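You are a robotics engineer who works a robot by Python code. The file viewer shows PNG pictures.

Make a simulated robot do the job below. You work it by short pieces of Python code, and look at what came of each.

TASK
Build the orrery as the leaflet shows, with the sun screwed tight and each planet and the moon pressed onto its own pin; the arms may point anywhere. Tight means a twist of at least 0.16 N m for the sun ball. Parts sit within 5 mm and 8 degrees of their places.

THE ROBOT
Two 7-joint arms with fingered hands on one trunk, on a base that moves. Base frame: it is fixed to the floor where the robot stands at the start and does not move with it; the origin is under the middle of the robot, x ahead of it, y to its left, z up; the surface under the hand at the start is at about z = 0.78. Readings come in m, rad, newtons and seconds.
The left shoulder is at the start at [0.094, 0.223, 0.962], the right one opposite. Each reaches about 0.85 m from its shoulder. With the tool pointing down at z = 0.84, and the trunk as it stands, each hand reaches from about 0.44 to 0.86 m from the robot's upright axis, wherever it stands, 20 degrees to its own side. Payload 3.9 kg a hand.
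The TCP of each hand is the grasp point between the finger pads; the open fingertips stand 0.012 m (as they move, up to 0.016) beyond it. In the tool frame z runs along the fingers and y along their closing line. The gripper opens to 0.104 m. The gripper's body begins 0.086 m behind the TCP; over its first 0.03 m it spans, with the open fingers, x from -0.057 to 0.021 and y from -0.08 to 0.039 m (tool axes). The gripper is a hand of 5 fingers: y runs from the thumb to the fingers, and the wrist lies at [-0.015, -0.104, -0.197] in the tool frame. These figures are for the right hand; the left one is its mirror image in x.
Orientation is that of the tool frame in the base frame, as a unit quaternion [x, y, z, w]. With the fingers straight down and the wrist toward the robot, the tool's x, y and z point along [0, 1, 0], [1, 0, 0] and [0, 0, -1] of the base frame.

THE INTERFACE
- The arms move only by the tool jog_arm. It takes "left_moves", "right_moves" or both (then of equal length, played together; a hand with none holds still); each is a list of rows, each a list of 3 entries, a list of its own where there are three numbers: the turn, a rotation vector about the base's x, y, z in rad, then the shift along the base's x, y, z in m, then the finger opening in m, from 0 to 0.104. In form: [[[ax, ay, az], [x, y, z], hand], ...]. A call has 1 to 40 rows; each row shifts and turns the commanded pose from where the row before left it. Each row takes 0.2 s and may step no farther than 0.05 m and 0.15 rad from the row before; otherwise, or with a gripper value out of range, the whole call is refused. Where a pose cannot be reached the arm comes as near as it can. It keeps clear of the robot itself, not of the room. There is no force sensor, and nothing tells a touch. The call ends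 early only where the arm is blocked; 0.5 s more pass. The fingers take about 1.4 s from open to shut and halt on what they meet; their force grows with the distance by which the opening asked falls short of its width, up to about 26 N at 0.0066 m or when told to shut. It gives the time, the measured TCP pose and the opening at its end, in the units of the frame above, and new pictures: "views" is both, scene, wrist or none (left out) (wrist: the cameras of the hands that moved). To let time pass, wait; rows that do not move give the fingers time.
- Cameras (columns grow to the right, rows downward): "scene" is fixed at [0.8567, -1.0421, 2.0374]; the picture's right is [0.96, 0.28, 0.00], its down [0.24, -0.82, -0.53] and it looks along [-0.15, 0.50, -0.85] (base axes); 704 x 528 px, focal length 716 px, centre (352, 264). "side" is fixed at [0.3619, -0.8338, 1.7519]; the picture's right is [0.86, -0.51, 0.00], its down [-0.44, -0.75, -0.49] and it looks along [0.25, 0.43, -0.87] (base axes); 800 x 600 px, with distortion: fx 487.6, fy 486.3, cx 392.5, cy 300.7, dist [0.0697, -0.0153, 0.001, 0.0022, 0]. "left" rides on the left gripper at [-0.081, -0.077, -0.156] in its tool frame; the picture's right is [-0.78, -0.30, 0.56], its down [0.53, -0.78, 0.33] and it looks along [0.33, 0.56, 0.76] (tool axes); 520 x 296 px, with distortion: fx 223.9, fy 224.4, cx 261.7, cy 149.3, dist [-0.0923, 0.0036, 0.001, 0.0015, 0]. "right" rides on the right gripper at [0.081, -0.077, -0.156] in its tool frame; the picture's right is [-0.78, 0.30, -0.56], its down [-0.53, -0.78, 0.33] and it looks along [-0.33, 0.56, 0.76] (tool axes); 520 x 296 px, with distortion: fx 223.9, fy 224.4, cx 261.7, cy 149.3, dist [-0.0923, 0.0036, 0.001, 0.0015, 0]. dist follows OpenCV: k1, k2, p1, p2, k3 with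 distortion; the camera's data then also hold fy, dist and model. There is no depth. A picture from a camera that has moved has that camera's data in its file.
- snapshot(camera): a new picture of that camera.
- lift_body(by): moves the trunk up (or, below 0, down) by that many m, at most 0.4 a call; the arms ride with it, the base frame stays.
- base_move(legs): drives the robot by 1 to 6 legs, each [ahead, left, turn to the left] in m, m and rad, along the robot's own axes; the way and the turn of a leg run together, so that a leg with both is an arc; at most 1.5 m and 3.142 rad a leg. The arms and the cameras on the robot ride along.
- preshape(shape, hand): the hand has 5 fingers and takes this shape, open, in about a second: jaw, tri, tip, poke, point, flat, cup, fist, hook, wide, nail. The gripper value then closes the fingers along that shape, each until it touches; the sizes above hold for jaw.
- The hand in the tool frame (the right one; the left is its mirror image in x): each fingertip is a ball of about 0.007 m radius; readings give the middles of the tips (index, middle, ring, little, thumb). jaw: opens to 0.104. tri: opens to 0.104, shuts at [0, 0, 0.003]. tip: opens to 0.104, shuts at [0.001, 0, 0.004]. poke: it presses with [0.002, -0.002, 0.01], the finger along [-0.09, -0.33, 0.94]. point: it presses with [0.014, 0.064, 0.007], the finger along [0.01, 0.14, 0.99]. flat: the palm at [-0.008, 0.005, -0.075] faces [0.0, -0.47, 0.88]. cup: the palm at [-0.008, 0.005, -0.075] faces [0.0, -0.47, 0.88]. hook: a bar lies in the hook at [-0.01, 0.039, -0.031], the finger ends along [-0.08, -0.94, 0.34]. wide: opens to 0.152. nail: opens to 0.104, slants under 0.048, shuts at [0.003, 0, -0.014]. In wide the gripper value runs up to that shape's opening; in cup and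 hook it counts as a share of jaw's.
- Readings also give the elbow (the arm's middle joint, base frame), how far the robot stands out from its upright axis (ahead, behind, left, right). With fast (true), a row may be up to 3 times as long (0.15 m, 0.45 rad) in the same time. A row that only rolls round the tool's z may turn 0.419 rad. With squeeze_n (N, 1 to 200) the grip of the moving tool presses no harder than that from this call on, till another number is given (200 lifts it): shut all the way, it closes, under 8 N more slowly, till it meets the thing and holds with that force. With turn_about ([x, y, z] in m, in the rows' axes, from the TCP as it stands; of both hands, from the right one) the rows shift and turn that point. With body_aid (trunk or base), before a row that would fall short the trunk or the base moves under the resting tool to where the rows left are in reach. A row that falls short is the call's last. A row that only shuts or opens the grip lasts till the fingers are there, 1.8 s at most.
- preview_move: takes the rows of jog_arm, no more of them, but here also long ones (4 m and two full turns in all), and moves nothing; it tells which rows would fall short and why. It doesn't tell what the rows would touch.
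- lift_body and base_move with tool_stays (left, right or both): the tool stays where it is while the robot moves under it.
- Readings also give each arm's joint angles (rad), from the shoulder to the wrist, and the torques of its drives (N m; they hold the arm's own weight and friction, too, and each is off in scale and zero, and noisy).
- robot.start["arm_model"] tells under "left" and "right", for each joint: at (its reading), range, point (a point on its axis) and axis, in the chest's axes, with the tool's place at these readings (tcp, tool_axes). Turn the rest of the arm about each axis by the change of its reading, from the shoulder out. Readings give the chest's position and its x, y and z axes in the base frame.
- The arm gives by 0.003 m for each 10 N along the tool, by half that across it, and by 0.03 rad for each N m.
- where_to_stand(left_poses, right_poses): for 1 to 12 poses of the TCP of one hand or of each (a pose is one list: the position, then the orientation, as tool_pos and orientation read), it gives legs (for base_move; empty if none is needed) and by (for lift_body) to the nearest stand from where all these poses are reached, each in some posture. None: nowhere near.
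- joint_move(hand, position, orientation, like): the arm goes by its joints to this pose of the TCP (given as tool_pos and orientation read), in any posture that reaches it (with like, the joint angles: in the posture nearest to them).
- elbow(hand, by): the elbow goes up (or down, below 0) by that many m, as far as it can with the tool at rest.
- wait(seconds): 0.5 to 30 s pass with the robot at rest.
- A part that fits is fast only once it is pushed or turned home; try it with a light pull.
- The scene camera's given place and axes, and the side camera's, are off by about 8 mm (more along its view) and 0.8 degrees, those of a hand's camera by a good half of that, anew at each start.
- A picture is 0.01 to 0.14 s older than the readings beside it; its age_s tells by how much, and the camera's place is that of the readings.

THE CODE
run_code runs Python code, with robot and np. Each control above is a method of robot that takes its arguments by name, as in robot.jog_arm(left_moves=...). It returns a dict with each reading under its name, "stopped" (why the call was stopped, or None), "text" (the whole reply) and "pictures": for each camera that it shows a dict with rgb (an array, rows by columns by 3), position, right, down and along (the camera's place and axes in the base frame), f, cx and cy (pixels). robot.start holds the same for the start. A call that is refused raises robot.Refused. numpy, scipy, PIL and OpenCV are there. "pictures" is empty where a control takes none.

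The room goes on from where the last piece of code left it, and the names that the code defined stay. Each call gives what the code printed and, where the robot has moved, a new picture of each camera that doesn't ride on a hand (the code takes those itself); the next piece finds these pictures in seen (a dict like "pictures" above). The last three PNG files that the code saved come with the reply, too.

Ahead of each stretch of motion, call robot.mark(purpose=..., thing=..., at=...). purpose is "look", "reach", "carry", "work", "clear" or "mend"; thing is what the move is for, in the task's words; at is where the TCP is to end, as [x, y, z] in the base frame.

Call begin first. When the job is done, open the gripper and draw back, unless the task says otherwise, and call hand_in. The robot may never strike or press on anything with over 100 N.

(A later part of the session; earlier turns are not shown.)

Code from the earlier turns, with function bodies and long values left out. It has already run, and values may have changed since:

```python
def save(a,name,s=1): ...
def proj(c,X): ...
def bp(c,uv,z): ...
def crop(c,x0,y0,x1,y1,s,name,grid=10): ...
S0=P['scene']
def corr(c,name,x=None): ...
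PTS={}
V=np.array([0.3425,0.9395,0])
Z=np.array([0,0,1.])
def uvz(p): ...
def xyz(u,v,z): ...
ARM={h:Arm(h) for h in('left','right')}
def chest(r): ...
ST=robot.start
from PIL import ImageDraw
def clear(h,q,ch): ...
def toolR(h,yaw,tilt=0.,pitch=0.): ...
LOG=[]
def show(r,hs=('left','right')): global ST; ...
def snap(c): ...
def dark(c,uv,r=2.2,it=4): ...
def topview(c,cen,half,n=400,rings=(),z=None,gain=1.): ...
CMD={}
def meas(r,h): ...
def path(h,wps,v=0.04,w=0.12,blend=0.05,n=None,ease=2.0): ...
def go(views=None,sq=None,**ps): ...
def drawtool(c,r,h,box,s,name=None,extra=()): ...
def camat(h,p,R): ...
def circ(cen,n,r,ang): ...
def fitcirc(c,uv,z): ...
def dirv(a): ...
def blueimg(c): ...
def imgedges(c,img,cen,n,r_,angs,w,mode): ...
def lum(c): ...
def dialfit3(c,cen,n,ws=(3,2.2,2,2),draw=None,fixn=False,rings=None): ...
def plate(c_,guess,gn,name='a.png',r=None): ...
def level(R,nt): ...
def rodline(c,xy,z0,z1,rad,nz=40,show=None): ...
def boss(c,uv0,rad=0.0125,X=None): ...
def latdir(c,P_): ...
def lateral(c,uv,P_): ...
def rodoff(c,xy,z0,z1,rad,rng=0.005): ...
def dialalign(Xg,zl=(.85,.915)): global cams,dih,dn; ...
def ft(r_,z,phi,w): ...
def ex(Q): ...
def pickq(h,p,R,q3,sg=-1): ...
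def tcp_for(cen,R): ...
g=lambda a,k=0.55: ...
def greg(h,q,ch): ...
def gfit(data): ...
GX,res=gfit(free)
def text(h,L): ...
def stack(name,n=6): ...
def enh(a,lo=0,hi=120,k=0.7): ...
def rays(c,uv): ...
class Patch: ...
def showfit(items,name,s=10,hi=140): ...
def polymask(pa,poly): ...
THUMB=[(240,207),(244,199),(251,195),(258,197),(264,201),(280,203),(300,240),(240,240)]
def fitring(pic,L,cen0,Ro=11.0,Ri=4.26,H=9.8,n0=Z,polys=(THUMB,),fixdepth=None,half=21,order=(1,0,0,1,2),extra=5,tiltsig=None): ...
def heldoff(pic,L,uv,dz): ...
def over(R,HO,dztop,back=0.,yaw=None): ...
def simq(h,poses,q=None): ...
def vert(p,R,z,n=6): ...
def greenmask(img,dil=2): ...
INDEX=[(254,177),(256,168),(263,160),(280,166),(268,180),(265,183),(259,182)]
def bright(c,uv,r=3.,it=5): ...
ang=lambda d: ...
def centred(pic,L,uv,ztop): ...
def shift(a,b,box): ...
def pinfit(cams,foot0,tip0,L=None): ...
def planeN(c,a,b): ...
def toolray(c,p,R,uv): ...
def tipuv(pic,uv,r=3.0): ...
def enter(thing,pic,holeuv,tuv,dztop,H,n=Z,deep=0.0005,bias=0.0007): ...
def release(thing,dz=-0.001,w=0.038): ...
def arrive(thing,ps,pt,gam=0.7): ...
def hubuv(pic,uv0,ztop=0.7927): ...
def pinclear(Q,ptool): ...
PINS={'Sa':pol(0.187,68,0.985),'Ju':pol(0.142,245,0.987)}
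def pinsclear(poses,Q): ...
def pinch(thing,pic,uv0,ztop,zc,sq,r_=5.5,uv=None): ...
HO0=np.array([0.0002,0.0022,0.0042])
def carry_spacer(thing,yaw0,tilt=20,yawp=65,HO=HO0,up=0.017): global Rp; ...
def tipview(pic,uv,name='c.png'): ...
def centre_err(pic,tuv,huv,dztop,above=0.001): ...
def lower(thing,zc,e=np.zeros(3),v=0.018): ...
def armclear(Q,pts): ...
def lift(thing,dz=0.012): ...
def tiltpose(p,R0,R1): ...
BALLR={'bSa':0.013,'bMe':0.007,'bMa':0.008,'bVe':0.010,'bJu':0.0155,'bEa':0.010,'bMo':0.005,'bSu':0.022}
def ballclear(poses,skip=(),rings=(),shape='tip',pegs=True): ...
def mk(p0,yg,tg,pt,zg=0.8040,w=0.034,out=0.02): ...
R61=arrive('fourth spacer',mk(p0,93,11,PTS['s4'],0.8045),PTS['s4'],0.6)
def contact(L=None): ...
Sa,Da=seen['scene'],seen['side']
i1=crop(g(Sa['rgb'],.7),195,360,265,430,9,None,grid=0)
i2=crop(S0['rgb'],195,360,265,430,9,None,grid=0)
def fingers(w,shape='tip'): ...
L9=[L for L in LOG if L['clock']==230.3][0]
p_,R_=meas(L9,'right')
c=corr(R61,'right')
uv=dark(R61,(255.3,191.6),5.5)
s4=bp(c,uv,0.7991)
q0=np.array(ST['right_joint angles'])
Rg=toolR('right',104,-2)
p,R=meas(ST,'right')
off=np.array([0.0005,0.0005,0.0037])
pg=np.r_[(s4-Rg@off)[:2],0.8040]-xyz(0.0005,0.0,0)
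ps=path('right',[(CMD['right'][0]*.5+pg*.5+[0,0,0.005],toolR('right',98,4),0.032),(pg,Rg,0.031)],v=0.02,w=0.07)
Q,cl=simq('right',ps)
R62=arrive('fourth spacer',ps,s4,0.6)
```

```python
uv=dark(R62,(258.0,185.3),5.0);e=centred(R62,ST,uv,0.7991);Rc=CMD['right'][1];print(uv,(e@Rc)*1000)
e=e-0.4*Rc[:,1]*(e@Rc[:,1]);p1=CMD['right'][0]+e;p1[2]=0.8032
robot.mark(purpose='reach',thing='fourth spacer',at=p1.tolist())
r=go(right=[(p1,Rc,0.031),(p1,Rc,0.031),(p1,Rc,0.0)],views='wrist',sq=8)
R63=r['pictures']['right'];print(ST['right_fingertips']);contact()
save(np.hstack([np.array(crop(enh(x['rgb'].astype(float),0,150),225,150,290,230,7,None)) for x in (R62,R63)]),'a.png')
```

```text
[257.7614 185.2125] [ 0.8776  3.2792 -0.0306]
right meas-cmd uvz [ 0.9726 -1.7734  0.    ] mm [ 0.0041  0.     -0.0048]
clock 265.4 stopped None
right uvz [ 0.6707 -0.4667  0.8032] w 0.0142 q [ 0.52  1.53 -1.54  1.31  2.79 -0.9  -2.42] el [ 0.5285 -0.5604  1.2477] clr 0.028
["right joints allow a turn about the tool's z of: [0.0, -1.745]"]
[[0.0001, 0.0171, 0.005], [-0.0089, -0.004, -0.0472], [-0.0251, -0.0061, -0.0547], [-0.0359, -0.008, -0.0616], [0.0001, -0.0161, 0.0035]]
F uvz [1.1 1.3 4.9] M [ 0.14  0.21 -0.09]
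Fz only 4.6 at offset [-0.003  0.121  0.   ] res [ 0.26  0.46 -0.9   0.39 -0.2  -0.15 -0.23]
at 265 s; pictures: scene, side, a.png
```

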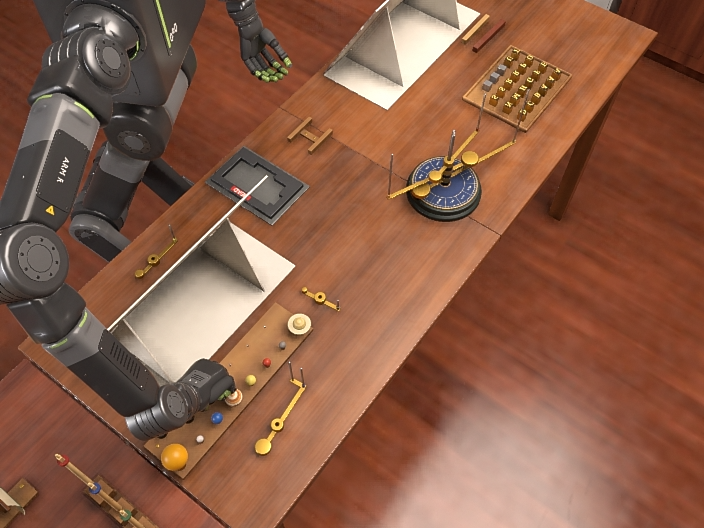

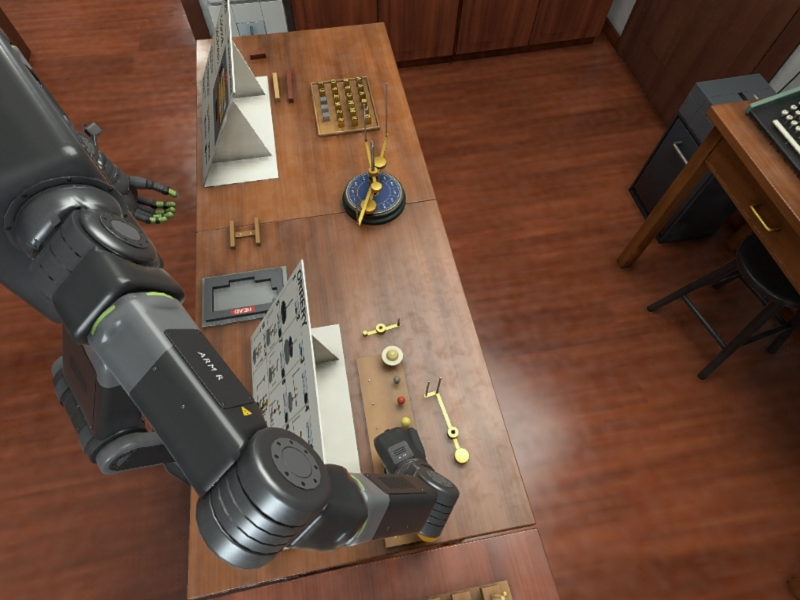

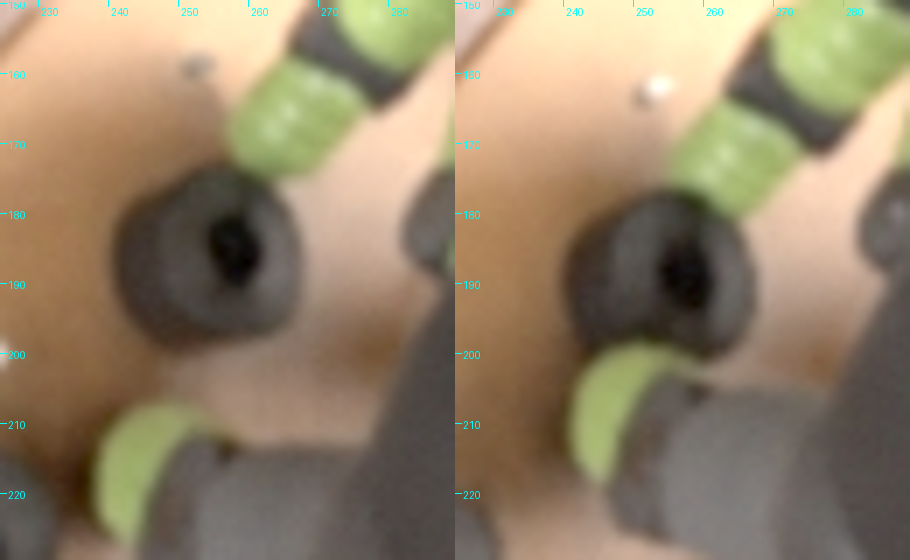

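```python
p1=CMD['right'][0].copy()
ps=[(p1+[0,0,z],Rc,0) for z in (0.0005,0.004,0.011,0.022)]
robot.mark(purpose='carry',thing='fourth spacer',at=ps[-1][0].tolist())
r=go(right=ps,views='wrist');R64=r['pictures']['right'];print(ST['right_fingertips'])
save(np.hstack([np.array(crop(enh(x['rgb'].astype(float),0,150),225,150,290,230,7,None)) for x in (R63,R64)]),'a.png')
p0=CMD['right'][0];Rp=toolR('right',65,-2);pa_=over(Rp,HO0,0.017,0.018)
ps=path('right',[(p0+xyz(0.03,0.012,0.06),toolR('right',102,3),None),(xyz(0.755,-0.22,1.02),toolR('right',88,0),None),(xyz(0.78,0.11,1.025),toolR('right',70,-2),None),(pa_,Rp,None)],v=0.04,w=0.12,blend=0.06)
Q,cl=simq('right',ps);print(len(ps),cl.round(3),np.abs(Q[:,5]).min(),Q[-1].round(2),pinsclear(ps,Q).round(3),proj(camat('right',pa_,Rp),PTS['ptop']))
```

```text
right meas-cmd uvz [ 0.9374 -0.509  -3.    ] mm [ 0.0008 -0.003  -0.0049]
clock 267.5 stopped None
right uvz [ 0.6707 -0.4654  0.8222] w 0.015 q [ 0.53  1.59 -1.52  1.37  2.76 -0.9  -2.37] el [ 0.5222 -0.5639  1.2648] clr 0.037
["right joints allow a turn about the tool's z of: [0.0, -1.745]"]
[[0.0007, 0.0136, 0.0036], [-0.0078, -0.0022, -0.0574], [-0.0251, -0.0051, -0.065], [-0.0373, -0.0052, -0.0702], [0.0001, -0.0161, 0.0035]]
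20 [0.039 0.043 0.051 0.062 0.073 0.087 0.102 0.118 0.13  0.127 0.114 0.106 0.103 0.1   0.098 0.098 0.098 0.096 0.091 0.089] 0.9448140381365268 [ 1.21  0.3  -1.25  1.3   0.96 -1.06  0.32] [0.467 0.458 0.436 0.401 0.37  0.339 0.311 0.284 0.255 0.224 0.192 0.161 0.133 0.109 0.096 0.09  0.08  0.053 0.029 0.025] [[232.3753 180.4485]]
at 268 s; pictures: scene, side, a.png
```

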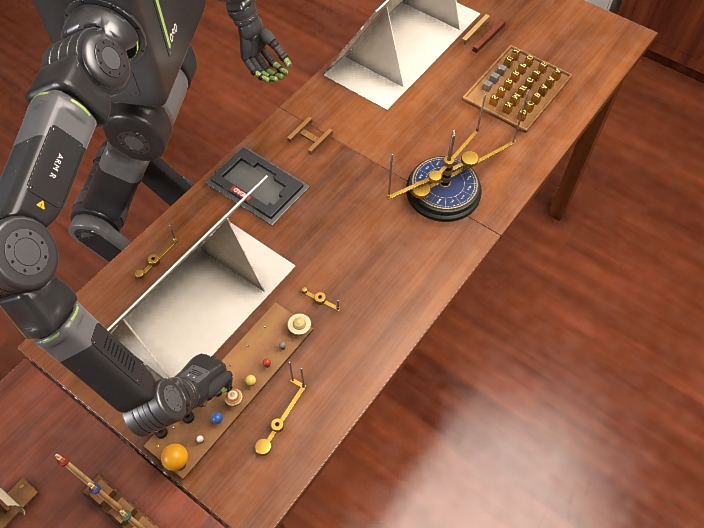

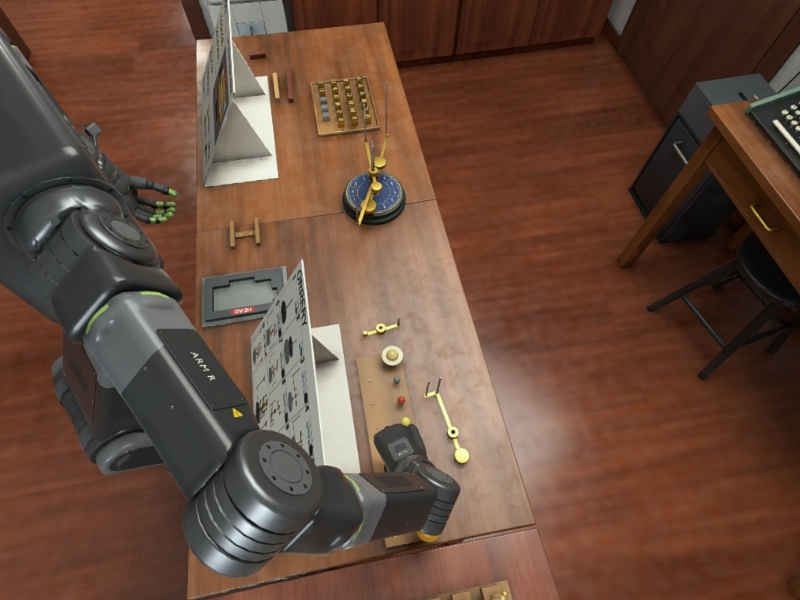

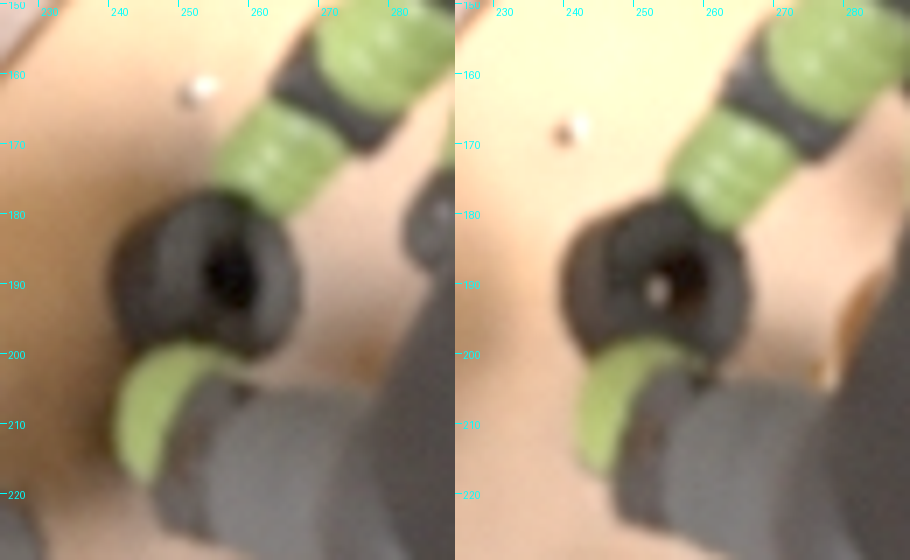

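```python
robot.mark(purpose='carry',thing='fourth spacer',at=pa_.tolist())
r=go(right=ps,views='wrist');R65=r['pictures']['right'];c=corr(R65,'right')
print(proj(c,[PTS['ptop']]),ST['right_fingertips'])
crop(enh(R65['rgb'].astype(float),0,230),200,160,290,250,10,'a.png')
p,R=meas(ST,'right');ce,n,it=fitring(R65,ST,bp(c,(256.3,190),p[2]-0.0038),polys=(THUMB,INDEX,[(225,165),(237,165),(237,215),(225,215)]),fixdepth=50);showfit([it],'b.png',hi=200)
tipview(R65,proj(c,PTS['ptop'])[0])
```

```text
right meas-cmd uvz [ 1.2711  0.8443 -2.5044] mm [ 0.0011 -0.0058 -0.0007]
clock 272.8 stopped None
right uvz [0.7638 0.1854 0.9949] w 0.0153 q [ 1.21  0.31 -1.25  1.32  0.95 -1.06  0.33] el [ 0.6653 -0.2094  1.1687] clr 0.089
["right joints allow a turn about the tool's z of: [1.92, -1.222]"]
[[229.5627 181.2184]] [[-0.0001, 0.015, 0.003], [-0.0079, -0.002, -0.0592], [-0.0243, -0.005, -0.0657], [-0.0373, -0.0052, -0.0711], [0.0011, -0.0159, 0.0029]]
top [0.7647 0.1857 0.9917] tool [-0.61  0.66  3.23] tilt deg uv [-1.5  0.3] n tool [-0.014 -0.003 -1.   ] px [256.99 188.96] rms 5.84
at 273 s; pictures: scene, side, a.png, b.png, c.png
```

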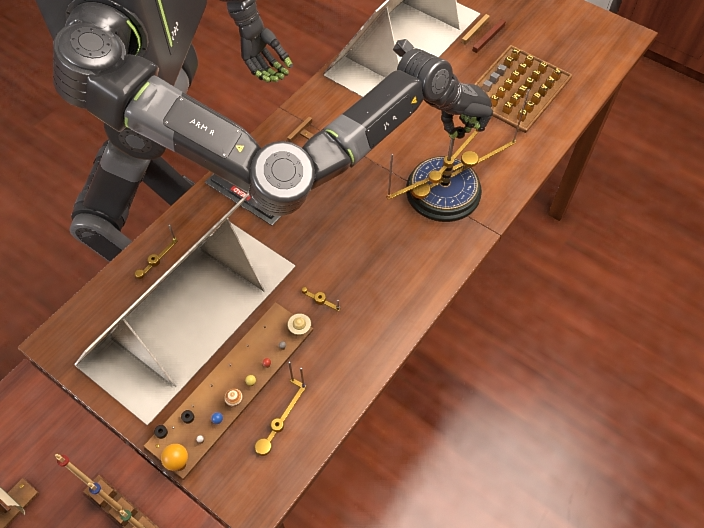

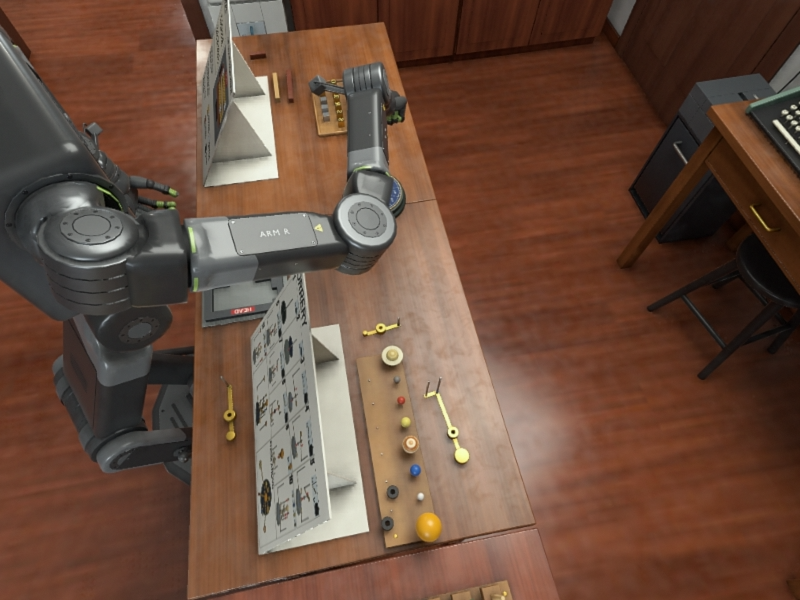

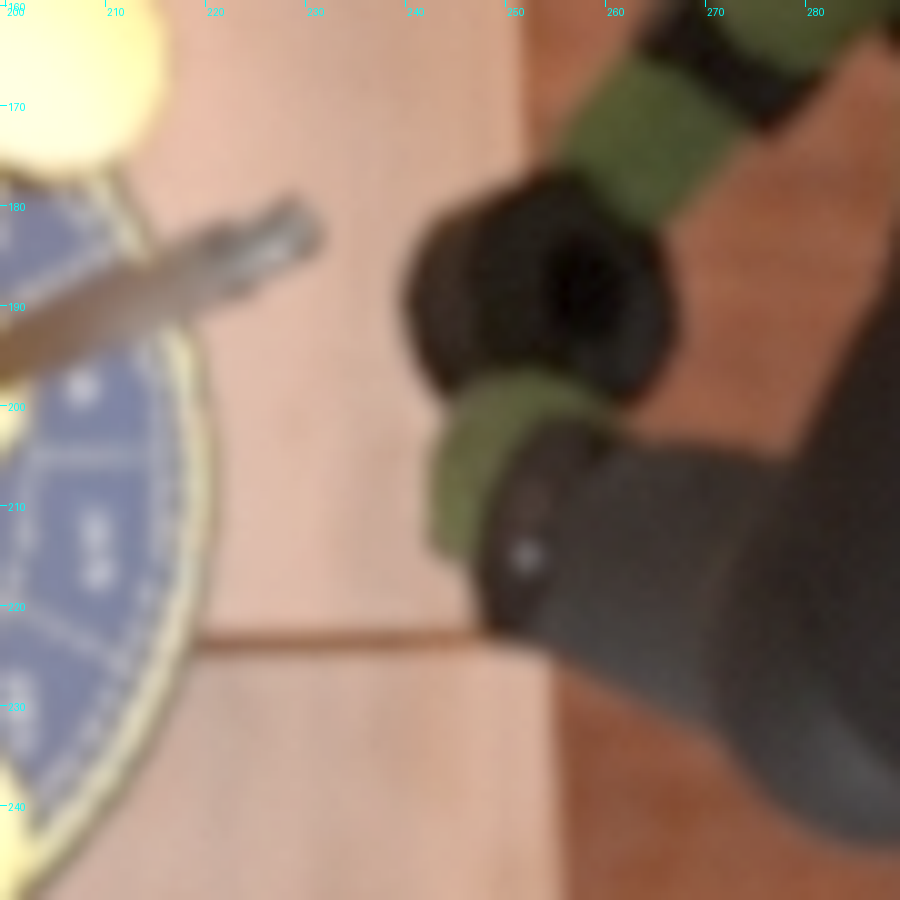

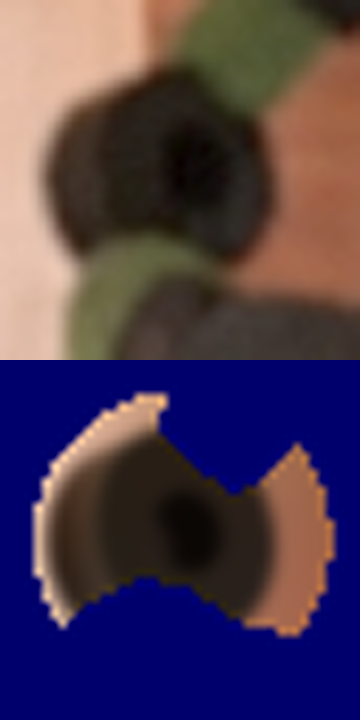

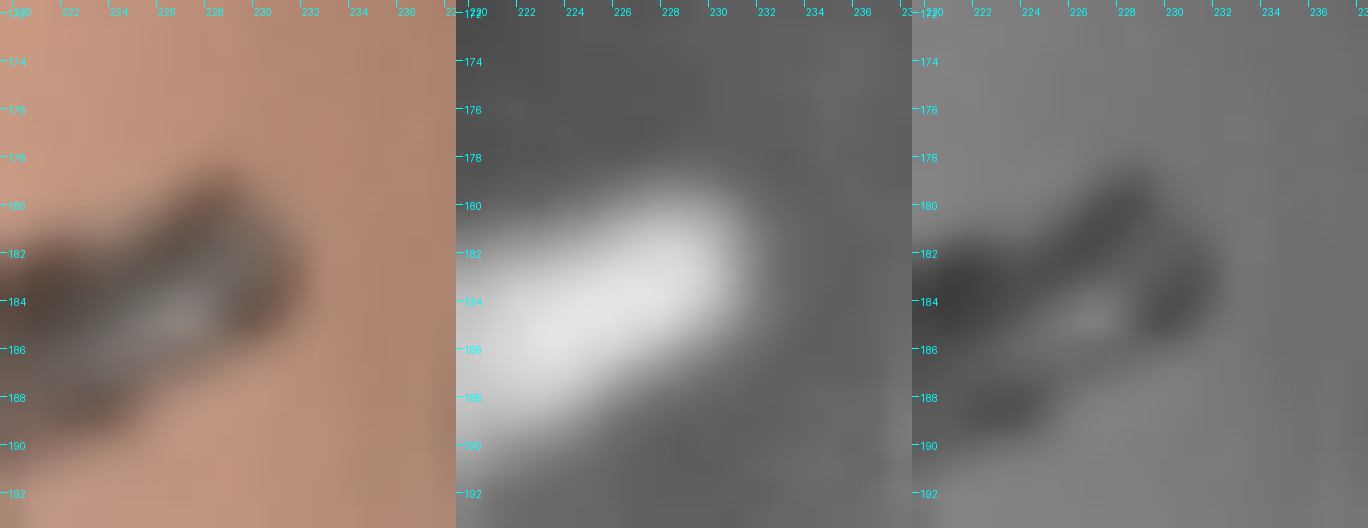

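```python
Sa=snap('scene');cs_=corr(Sa,'scene');c=corr(R65,'right');p,R=meas(ST,'right')
T=bp(c,(229.8,182.0),0.9762);top=bp(c,(257.0,188.96),p[2]-0.0036);print(uvz(T),uvz(top))
im=crop(g(Sa['rgb'],.7),435,108,480,148,20,None,grid=5);d=ImageDraw.Draw(im)
for X in (circ(top,Z,.011,np.linspace(0,6.3,30)),circ(top-[0,0,.01],Z,.011,np.linspace(0,6.3,30)),circ(T,Z,.003,np.linspace(0,6.3,30)),circ(T-[0,0,.03],Z,.004,np.linspace(0,6.3,30))):
    d.line([tuple(x) for x in (proj(cs_,X)-[435,108]+.5)*20],fill=(0,255,0))
im.save('a.png')
```

```text
[0.7473 0.1935 0.9762] [0.765  0.1858 0.9913]
at 273 s; pictures: a.png
```

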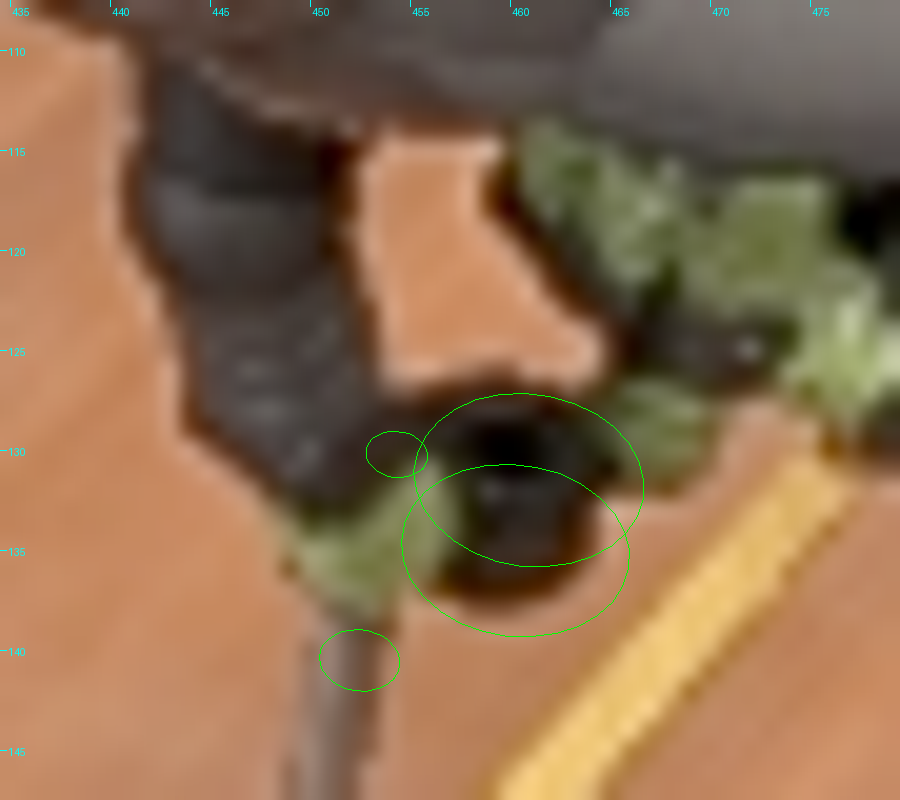

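```python
R66=enter('fourth spacer',R65,(257.0,188.96),(229.8,181.9),-0.0021,0.010,n=n,bias=0)
Sa=snap('scene');crop(g(Sa['rgb'],.7),432,112,477,152,20,'b.png',grid=5)
```

```text
tip [0.7473 0.1936 0.9762] top [0.764  0.1855 0.9928] step [-16.8542   8.1947   0.    ] dz -0.017100000000000004 gap 0.006603422164635497
right meas-cmd uvz [ 0.5654  1.7901 -1.3044] mm [ 0.0032 -0.0039  0.002 ]
clock 274.6 stopped None
right uvz [0.7464 0.1945 0.979 ] w 0.0152 q [ 1.17  0.28 -1.26  1.34  0.9  -1.05  0.38] el [ 0.6585 -0.2094  1.1588] clr 0.079
["right joints allow a turn about the tool's z of: [1.92, -1.222]"]
[[-0.0001, 0.015, 0.003], [-0.0079, -0.002, -0.0592], [-0.0243, -0.005, -0.0657], [-0.0373, -0.0052, -0.0711], [0.0001, -0.0157, 0.004]] [14.89, -0.38, 9.75, 3.07, -0.51, 0.73, -0.03]
at 275 s; pictures: scene, side, a.png, b.png
```

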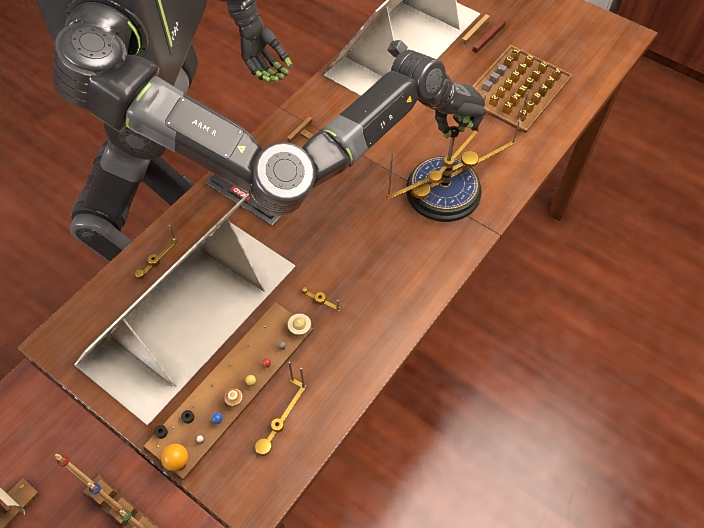

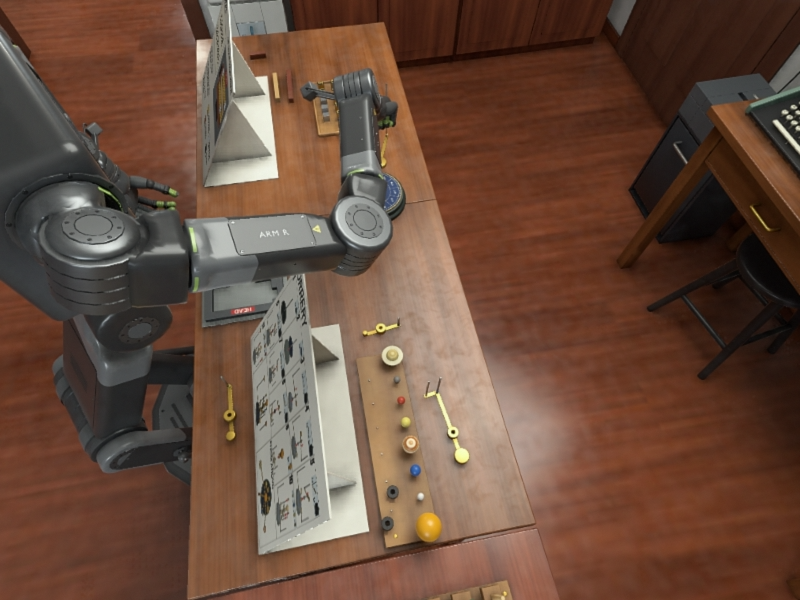

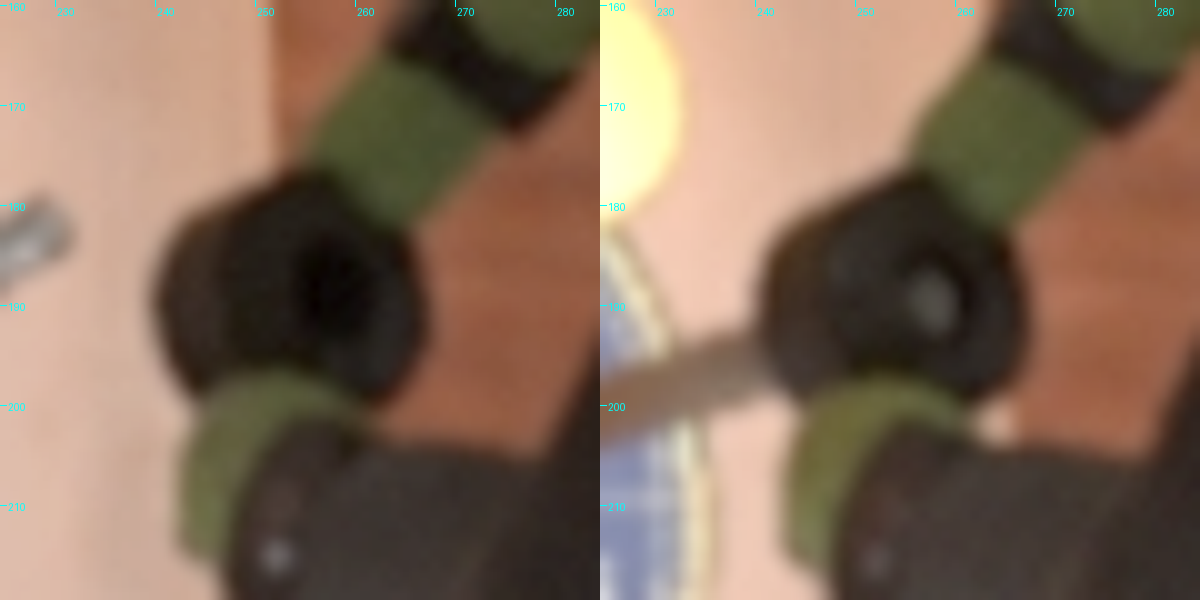

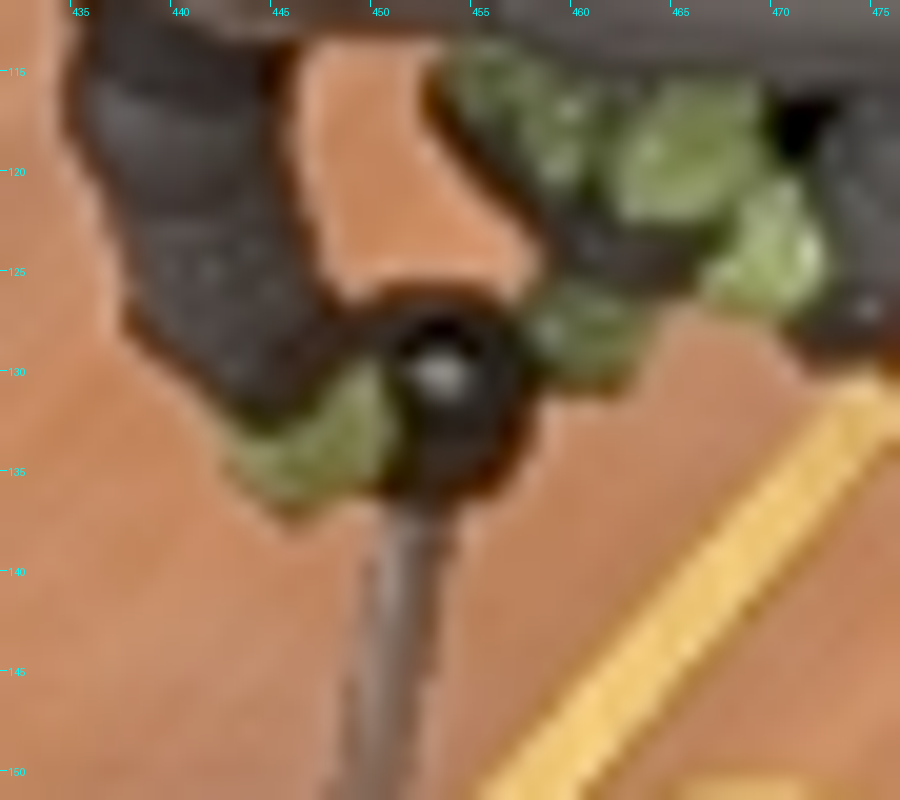

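```python
e=centre_err(R66,(257.6,189.5),(257.1,189.0),-0.0021,-0.0007)
p0=CMD['right'][0]+e;R0=CMD['right'][1];ps=[]
for z,t in ((-.002,-2),(-.006,-2),(-.012,-2),(-.020,-1),(-.031,2),(-.043,6),(-.055,10),(-.066,13),(-.075,14)):
    R1=toolR('right',65,t);ps.append((tiltpose(p0+[0,0,z],R0,R1),R1,0))
ps.append((np.r_[ps[-1][0][:2],0.9020],R1,0));print([round(x[0][2],4) for x in ps])
Q,cl=simq('right',ps);print(cl.min(),Q[-1].round(2),armclear(Q,[PINS['Ju']]).min())
robot.mark(purpose='carry',thing='fourth spacer',at=ps[-1][0].tolist())
r=go(right=ps,views='wrist')
R67=r['pictures']['right'];print(ST['right_fingertips'],ST['right_joint torques']);contact()
crop(enh(R67['rgb'].astype(float),0,220),215,160,290,240,10,'a.png');save(R67['rgb'],'b.png',2)
```

```text
e [ 0.9836 -0.2206  0.    ]
[0.9783, 0.9743, 0.9683, 0.9603, 0.9493, 0.9372, 0.9252, 0.9141, 0.9051, 0.902]
0.040302429000740554 [ 1.03  0.26 -1.18  1.07  1.21 -0.85  0.08] 0.0628036735542765
right meas-cmd uvz [ 1.4915  1.5118 -0.9   ] mm [-0.0014 -0.0011  0.0003]
clock 276.9 stopped None
right uvz [0.7491 0.1937 0.9011] w 0.0153 q [ 1.02  0.25 -1.16  1.06  1.19 -0.86  0.07] el [ 0.6351 -0.2021  1.1179] clr 0.039
["right joints allow a turn about the tool's z of: [1.745, -0.698]"]
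[[-0.0001, 0.015, 0.003], [-0.0079, -0.002, -0.0592], [-0.0243, -0.005, -0.0657], [-0.0373, -0.0052, -0.0711], [0.0001, -0.0157, 0.004]] [13.97, -1.17, 7.98, 3.15, -0.01, 0.71, -0.14]
F uvz [-0.7 -0.3  3.5] M [-0.13 -0.01 -0.03]
Fz only 3.7 at offset [-0.029 -0.067  0.   ] res [-0.08  0.3   0.55 -0.19  0.01 -0.01 -0.03]
at 277 s; pictures: scene, side, a.png, b.png
```

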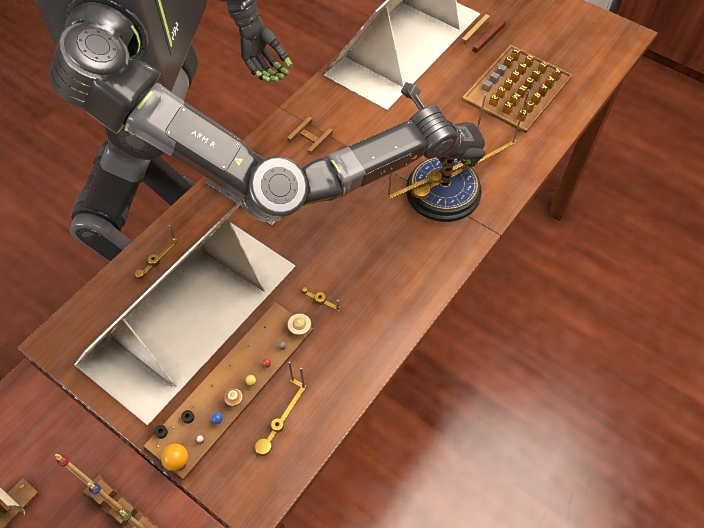

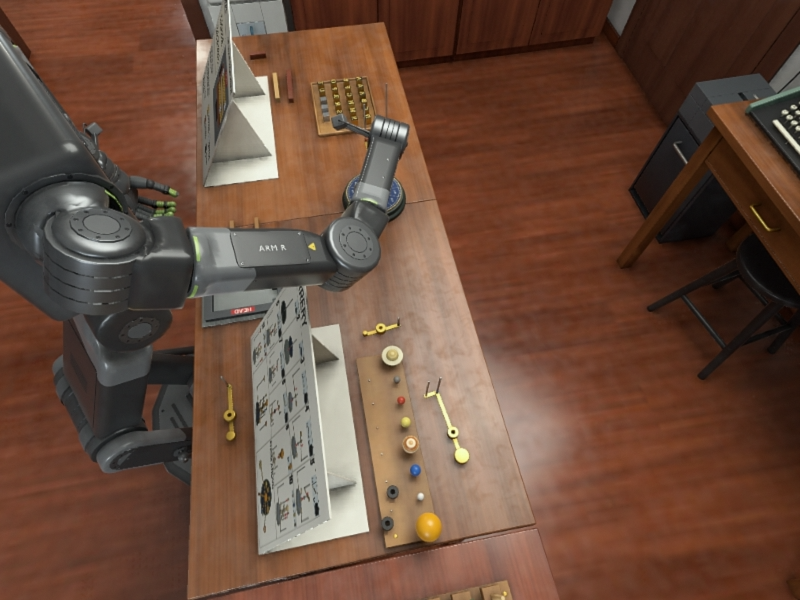

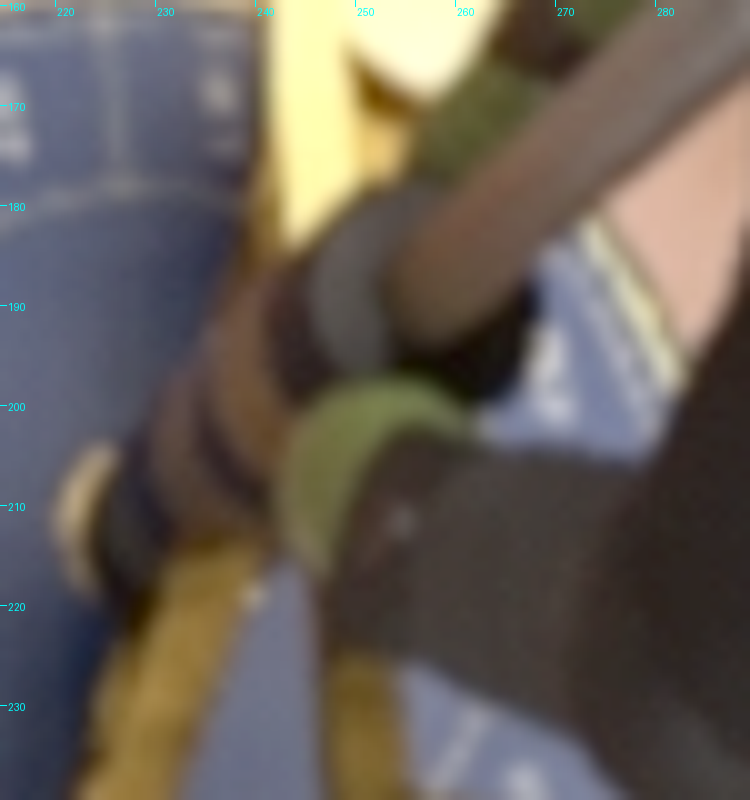

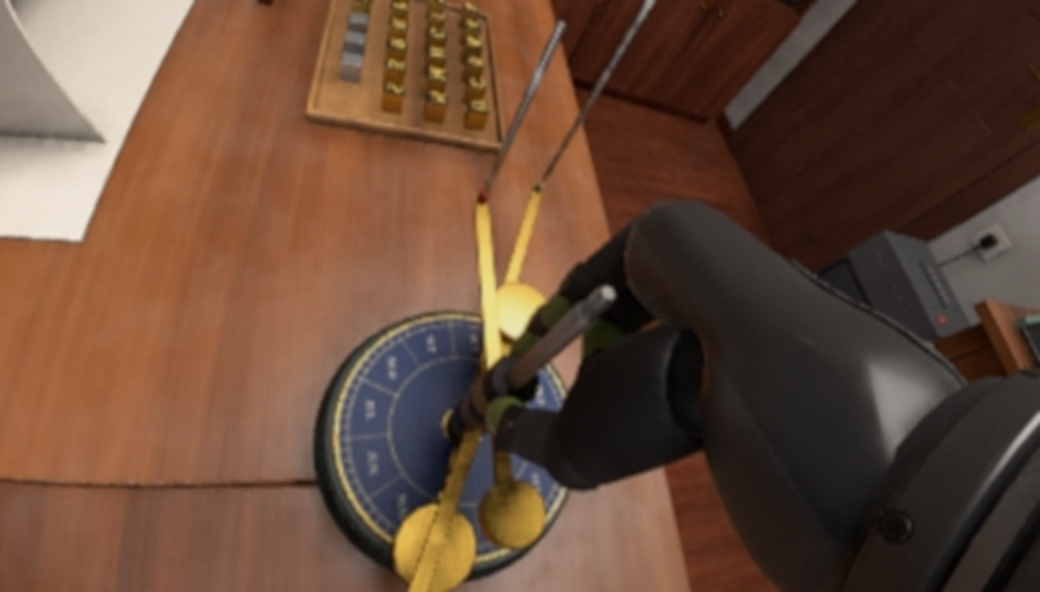

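```python
p0=CMD['right'][0].copy()
def mk2(p0,yg,tg,pt,zg,w=0.036):
    Rg=toolR('right',yg,tg);pg=tcp_for(pt,Rg);pg[2]=zg
    return path('right',[(p0+0.006*dirv(-25)+[0,0,0.035],None,0.040),(xyz(0.79,0.10,1.01),toolR('right',70,10),None),(xyz(0.80,-0.25,1.0),toolR('right',70+(yg-70)*.65,tg),None),(pg+xyz(0,0.0,.11),Rg,w),(pg+[0,0,.008],None,None)],v=0.042,w=0.13,blend=0.05)+[(pg,Rg,w)]
for tg in (0,5):
  for yg in (7,50,96.6,110,125,140):
    ps=mk2(p0,yg,tg,PTS['hEa'],0.796);Q,cl=simq('right',ps)
    print(tg,yg,len(ps),cl.min().round(3),cl[-1].round(3),np.abs(Q[:,5]).min().round(2),Q[-1].round(2),np.abs(Q[:,4]).max().round(2))
```

```text
0 7 22 0.023 0.023 0.31 [ 0.55  1.47 -1.46  1.56  0.12 -0.31  1.73] 1.32
0 50 22 0.037 0.037 0.41 [ 0.4   1.41 -1.24  1.24  2.83 -0.42 -1.62] 2.83
0 96.6 22 0.035 0.035 0.89 [ 0.5   1.14 -0.95  0.74  2.28 -1.24 -2.05] 2.31
0 110 22 0.032 0.032 0.89 [ 0.6   1.04 -0.93  0.57  2.11 -1.44 -2.23] 2.18
0 125 22 0.033 0.033 0.89 [ 0.74  0.92 -0.96  0.35  1.92 -1.61 -2.49] 2.07
0 140 22 0.022 0.022 0.89 [ 0.87  0.79 -1.03  0.13  1.74 -1.71 -2.79] 2.0
5 7 22 0.024 0.024 0.18 [ 0.57  1.47 -1.51  1.51 -0.03 -0.18  1.94] 1.32
5 50 22 0.041 0.041 0.55 [ 0.45  1.37 -1.27  1.15  2.83 -0.55 -1.58] 2.83
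5 96.6 22 0.031 0.031 0.89 [ 0.58  1.05 -0.92  0.58  2.16 -1.38 -2.02] 2.22
5 110 22 0.031 0.031 0.89 [ 0.72  0.93 -0.94  0.35  1.98 -1.56 -2.25] 2.1
5 125 22 -0.009 -0.009 0.89 [ 0.81  0.85 -0.98  0.23  1.82 -1.66 -2.48] 2.02
5 140 22 -0.037 -0.037 0.89 [ 0.85  0.82 -1.02  0.23  1.7  -1.71 -2.66] 1.96
at 277 s; pictures: none, as the robot has not moved
```

```python
p0,R68=release('fourth spacer',-0.0005)
Rg=toolR('right',96.6,0);pg=tcp_for(PTS['hEa'],Rg);pg[2]=0.89
ps=path('right',[(p0+0.006*dirv(-25)+[0,0,0.035],None,0.040),(xyz(0.79,0.10,1.01),toolR('right',70,10),None),(xyz(0.80,-0.28,0.99),toolR('right',90,2),0.07),(pg,Rg,0.09)],v=0.042,w=0.13,blend=0.06)
Q,cl=simq('right',ps);print(len(ps),cl.min(),pinsclear(ps[3:],Q[3:]).min())
robot.mark(purpose='reach',thing='Earth arm',at=(pg-[0,0,0.095]).tolist())
r=go(right=ps)
r=robot.preshape(shape='tri',hand='right');show(r,['right']);CMD['right'][2]=r['right_width'];print(r['right_fingertips'])
R69=snap('right');c=corr(R69,'right');c['rgb']=g(c['rgb'],.7)
drawtool(c,ST,'right',np.array([140,70,380,296]),4,'a.png')
```

```text
right meas-cmd uvz [ 0.3631  2.2713 -1.8   ] mm [-0.0014 -0.0011  0.0003]
clock 278.4 stopped None
right uvz [0.7479 0.1944 0.8997] w 0.0383 q [ 1.02  0.25 -1.16  1.07  1.19 -0.86  0.07] el [ 0.6407 -0.2041  1.1156] clr 0.038
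["right joints allow a turn about the tool's z of: [1.745, -0.698]"]
19 0.046634446099047454 0.06321297519379444
right meas-cmd uvz [ 0.5444  0.8683 -0.7   ] mm [ 0.0039  0.0009 -0.0002]
clock 283.2 stopped None
right uvz [ 0.7979 -0.4266  0.8893] w 0.0897 q [ 0.45  1.39 -0.84  1.1   2.3  -1.24 -1.83] el [ 0.5496 -0.5427  1.2094] clr 0.087
["right joints allow a turn about the tool's z of: [1.745, -1.571]"]
clock 284.1 stopped None
right uvz [ 0.7978 -0.4263  0.8893] w 0.0969 q [ 0.44  1.39 -0.84  1.1   2.3  -1.24 -1.83] el [ 0.5496 -0.5427  1.2094] clr 0.087
[[0.0077, 0.0586, 0.0032], [-0.0093, 0.0527, 0.0045], [-0.0255, -0.0076, -0.056], [-0.0349, -0.0093, -0.0621], [0.0, -0.0593, 0.0026]]
at 284 s; pictures: scene, side, a.png
```

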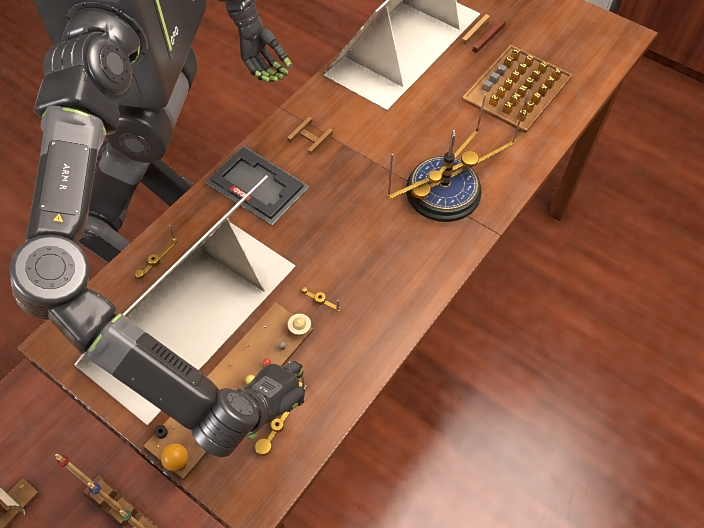

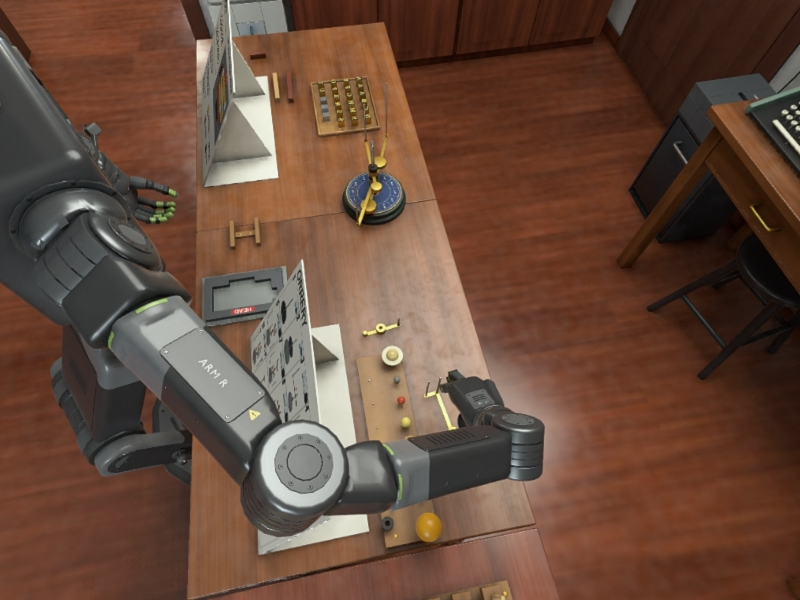

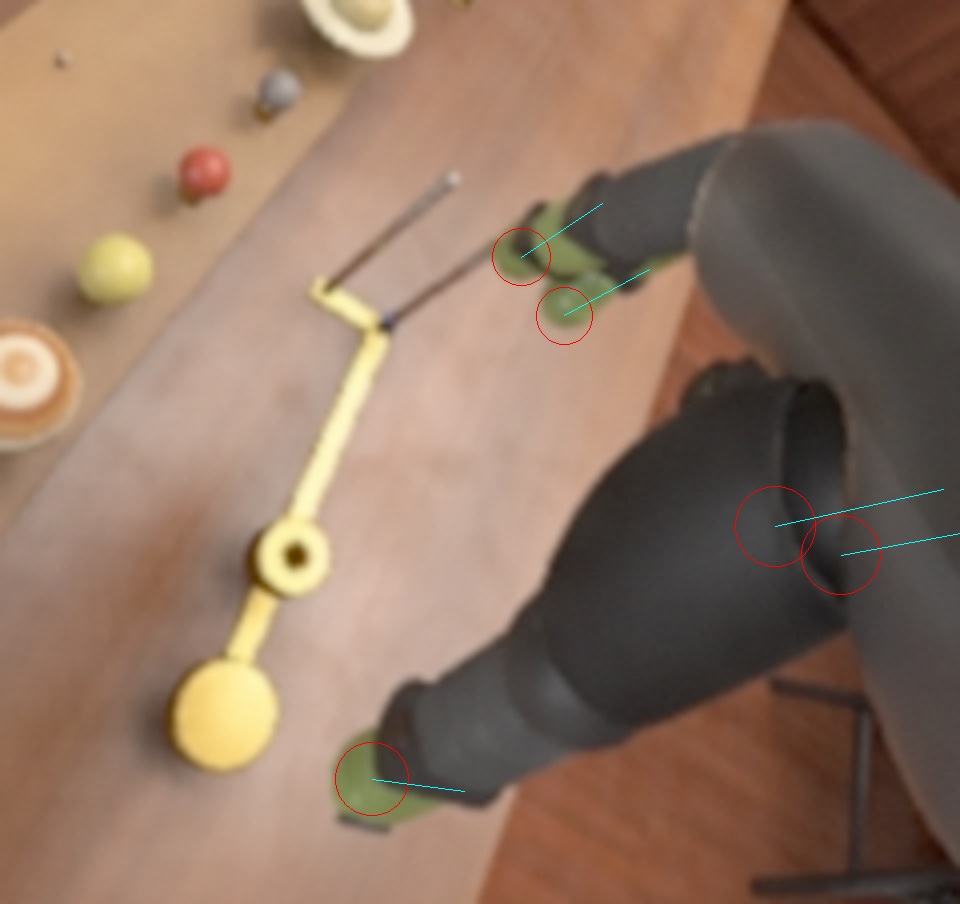

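```python
c=corr(R69,'right')
uv=dark(R69,(213.4,208.4),4.0);hE=bp(c,uv,0.7927);print(uv,uvz(hE),uvz(PTS['hEa']))
img=lum(c);ce_=bp(c,(195.8,248.3),0.7908)
for it in range(3):
    a=np.radians(np.r_[np.arange(130,420,6.)]);e,nr,mx,v=imgedges(c,img,ce_,Z,0.0145,a,3,-1);ce_,rr,er=fitcirc(c,e,0.7908)
print('cw',uvz(ce_),rr,np.linalg.norm((ce_-hE)[:2]),ang(hE-ce_))
save(topview(c,hE-0.02*V,0.05,600,z=0.791),'a.png')
```

```text
[213.4504 208.5504] [ 0.7983 -0.4282  0.7927] [ 0.7969 -0.4282  0.7932]
cw [ 0.8038 -0.4735  0.7908] 0.013523207356842615 0.04562523162138237 96.91636241351004
at 284 s; pictures: a.png
```

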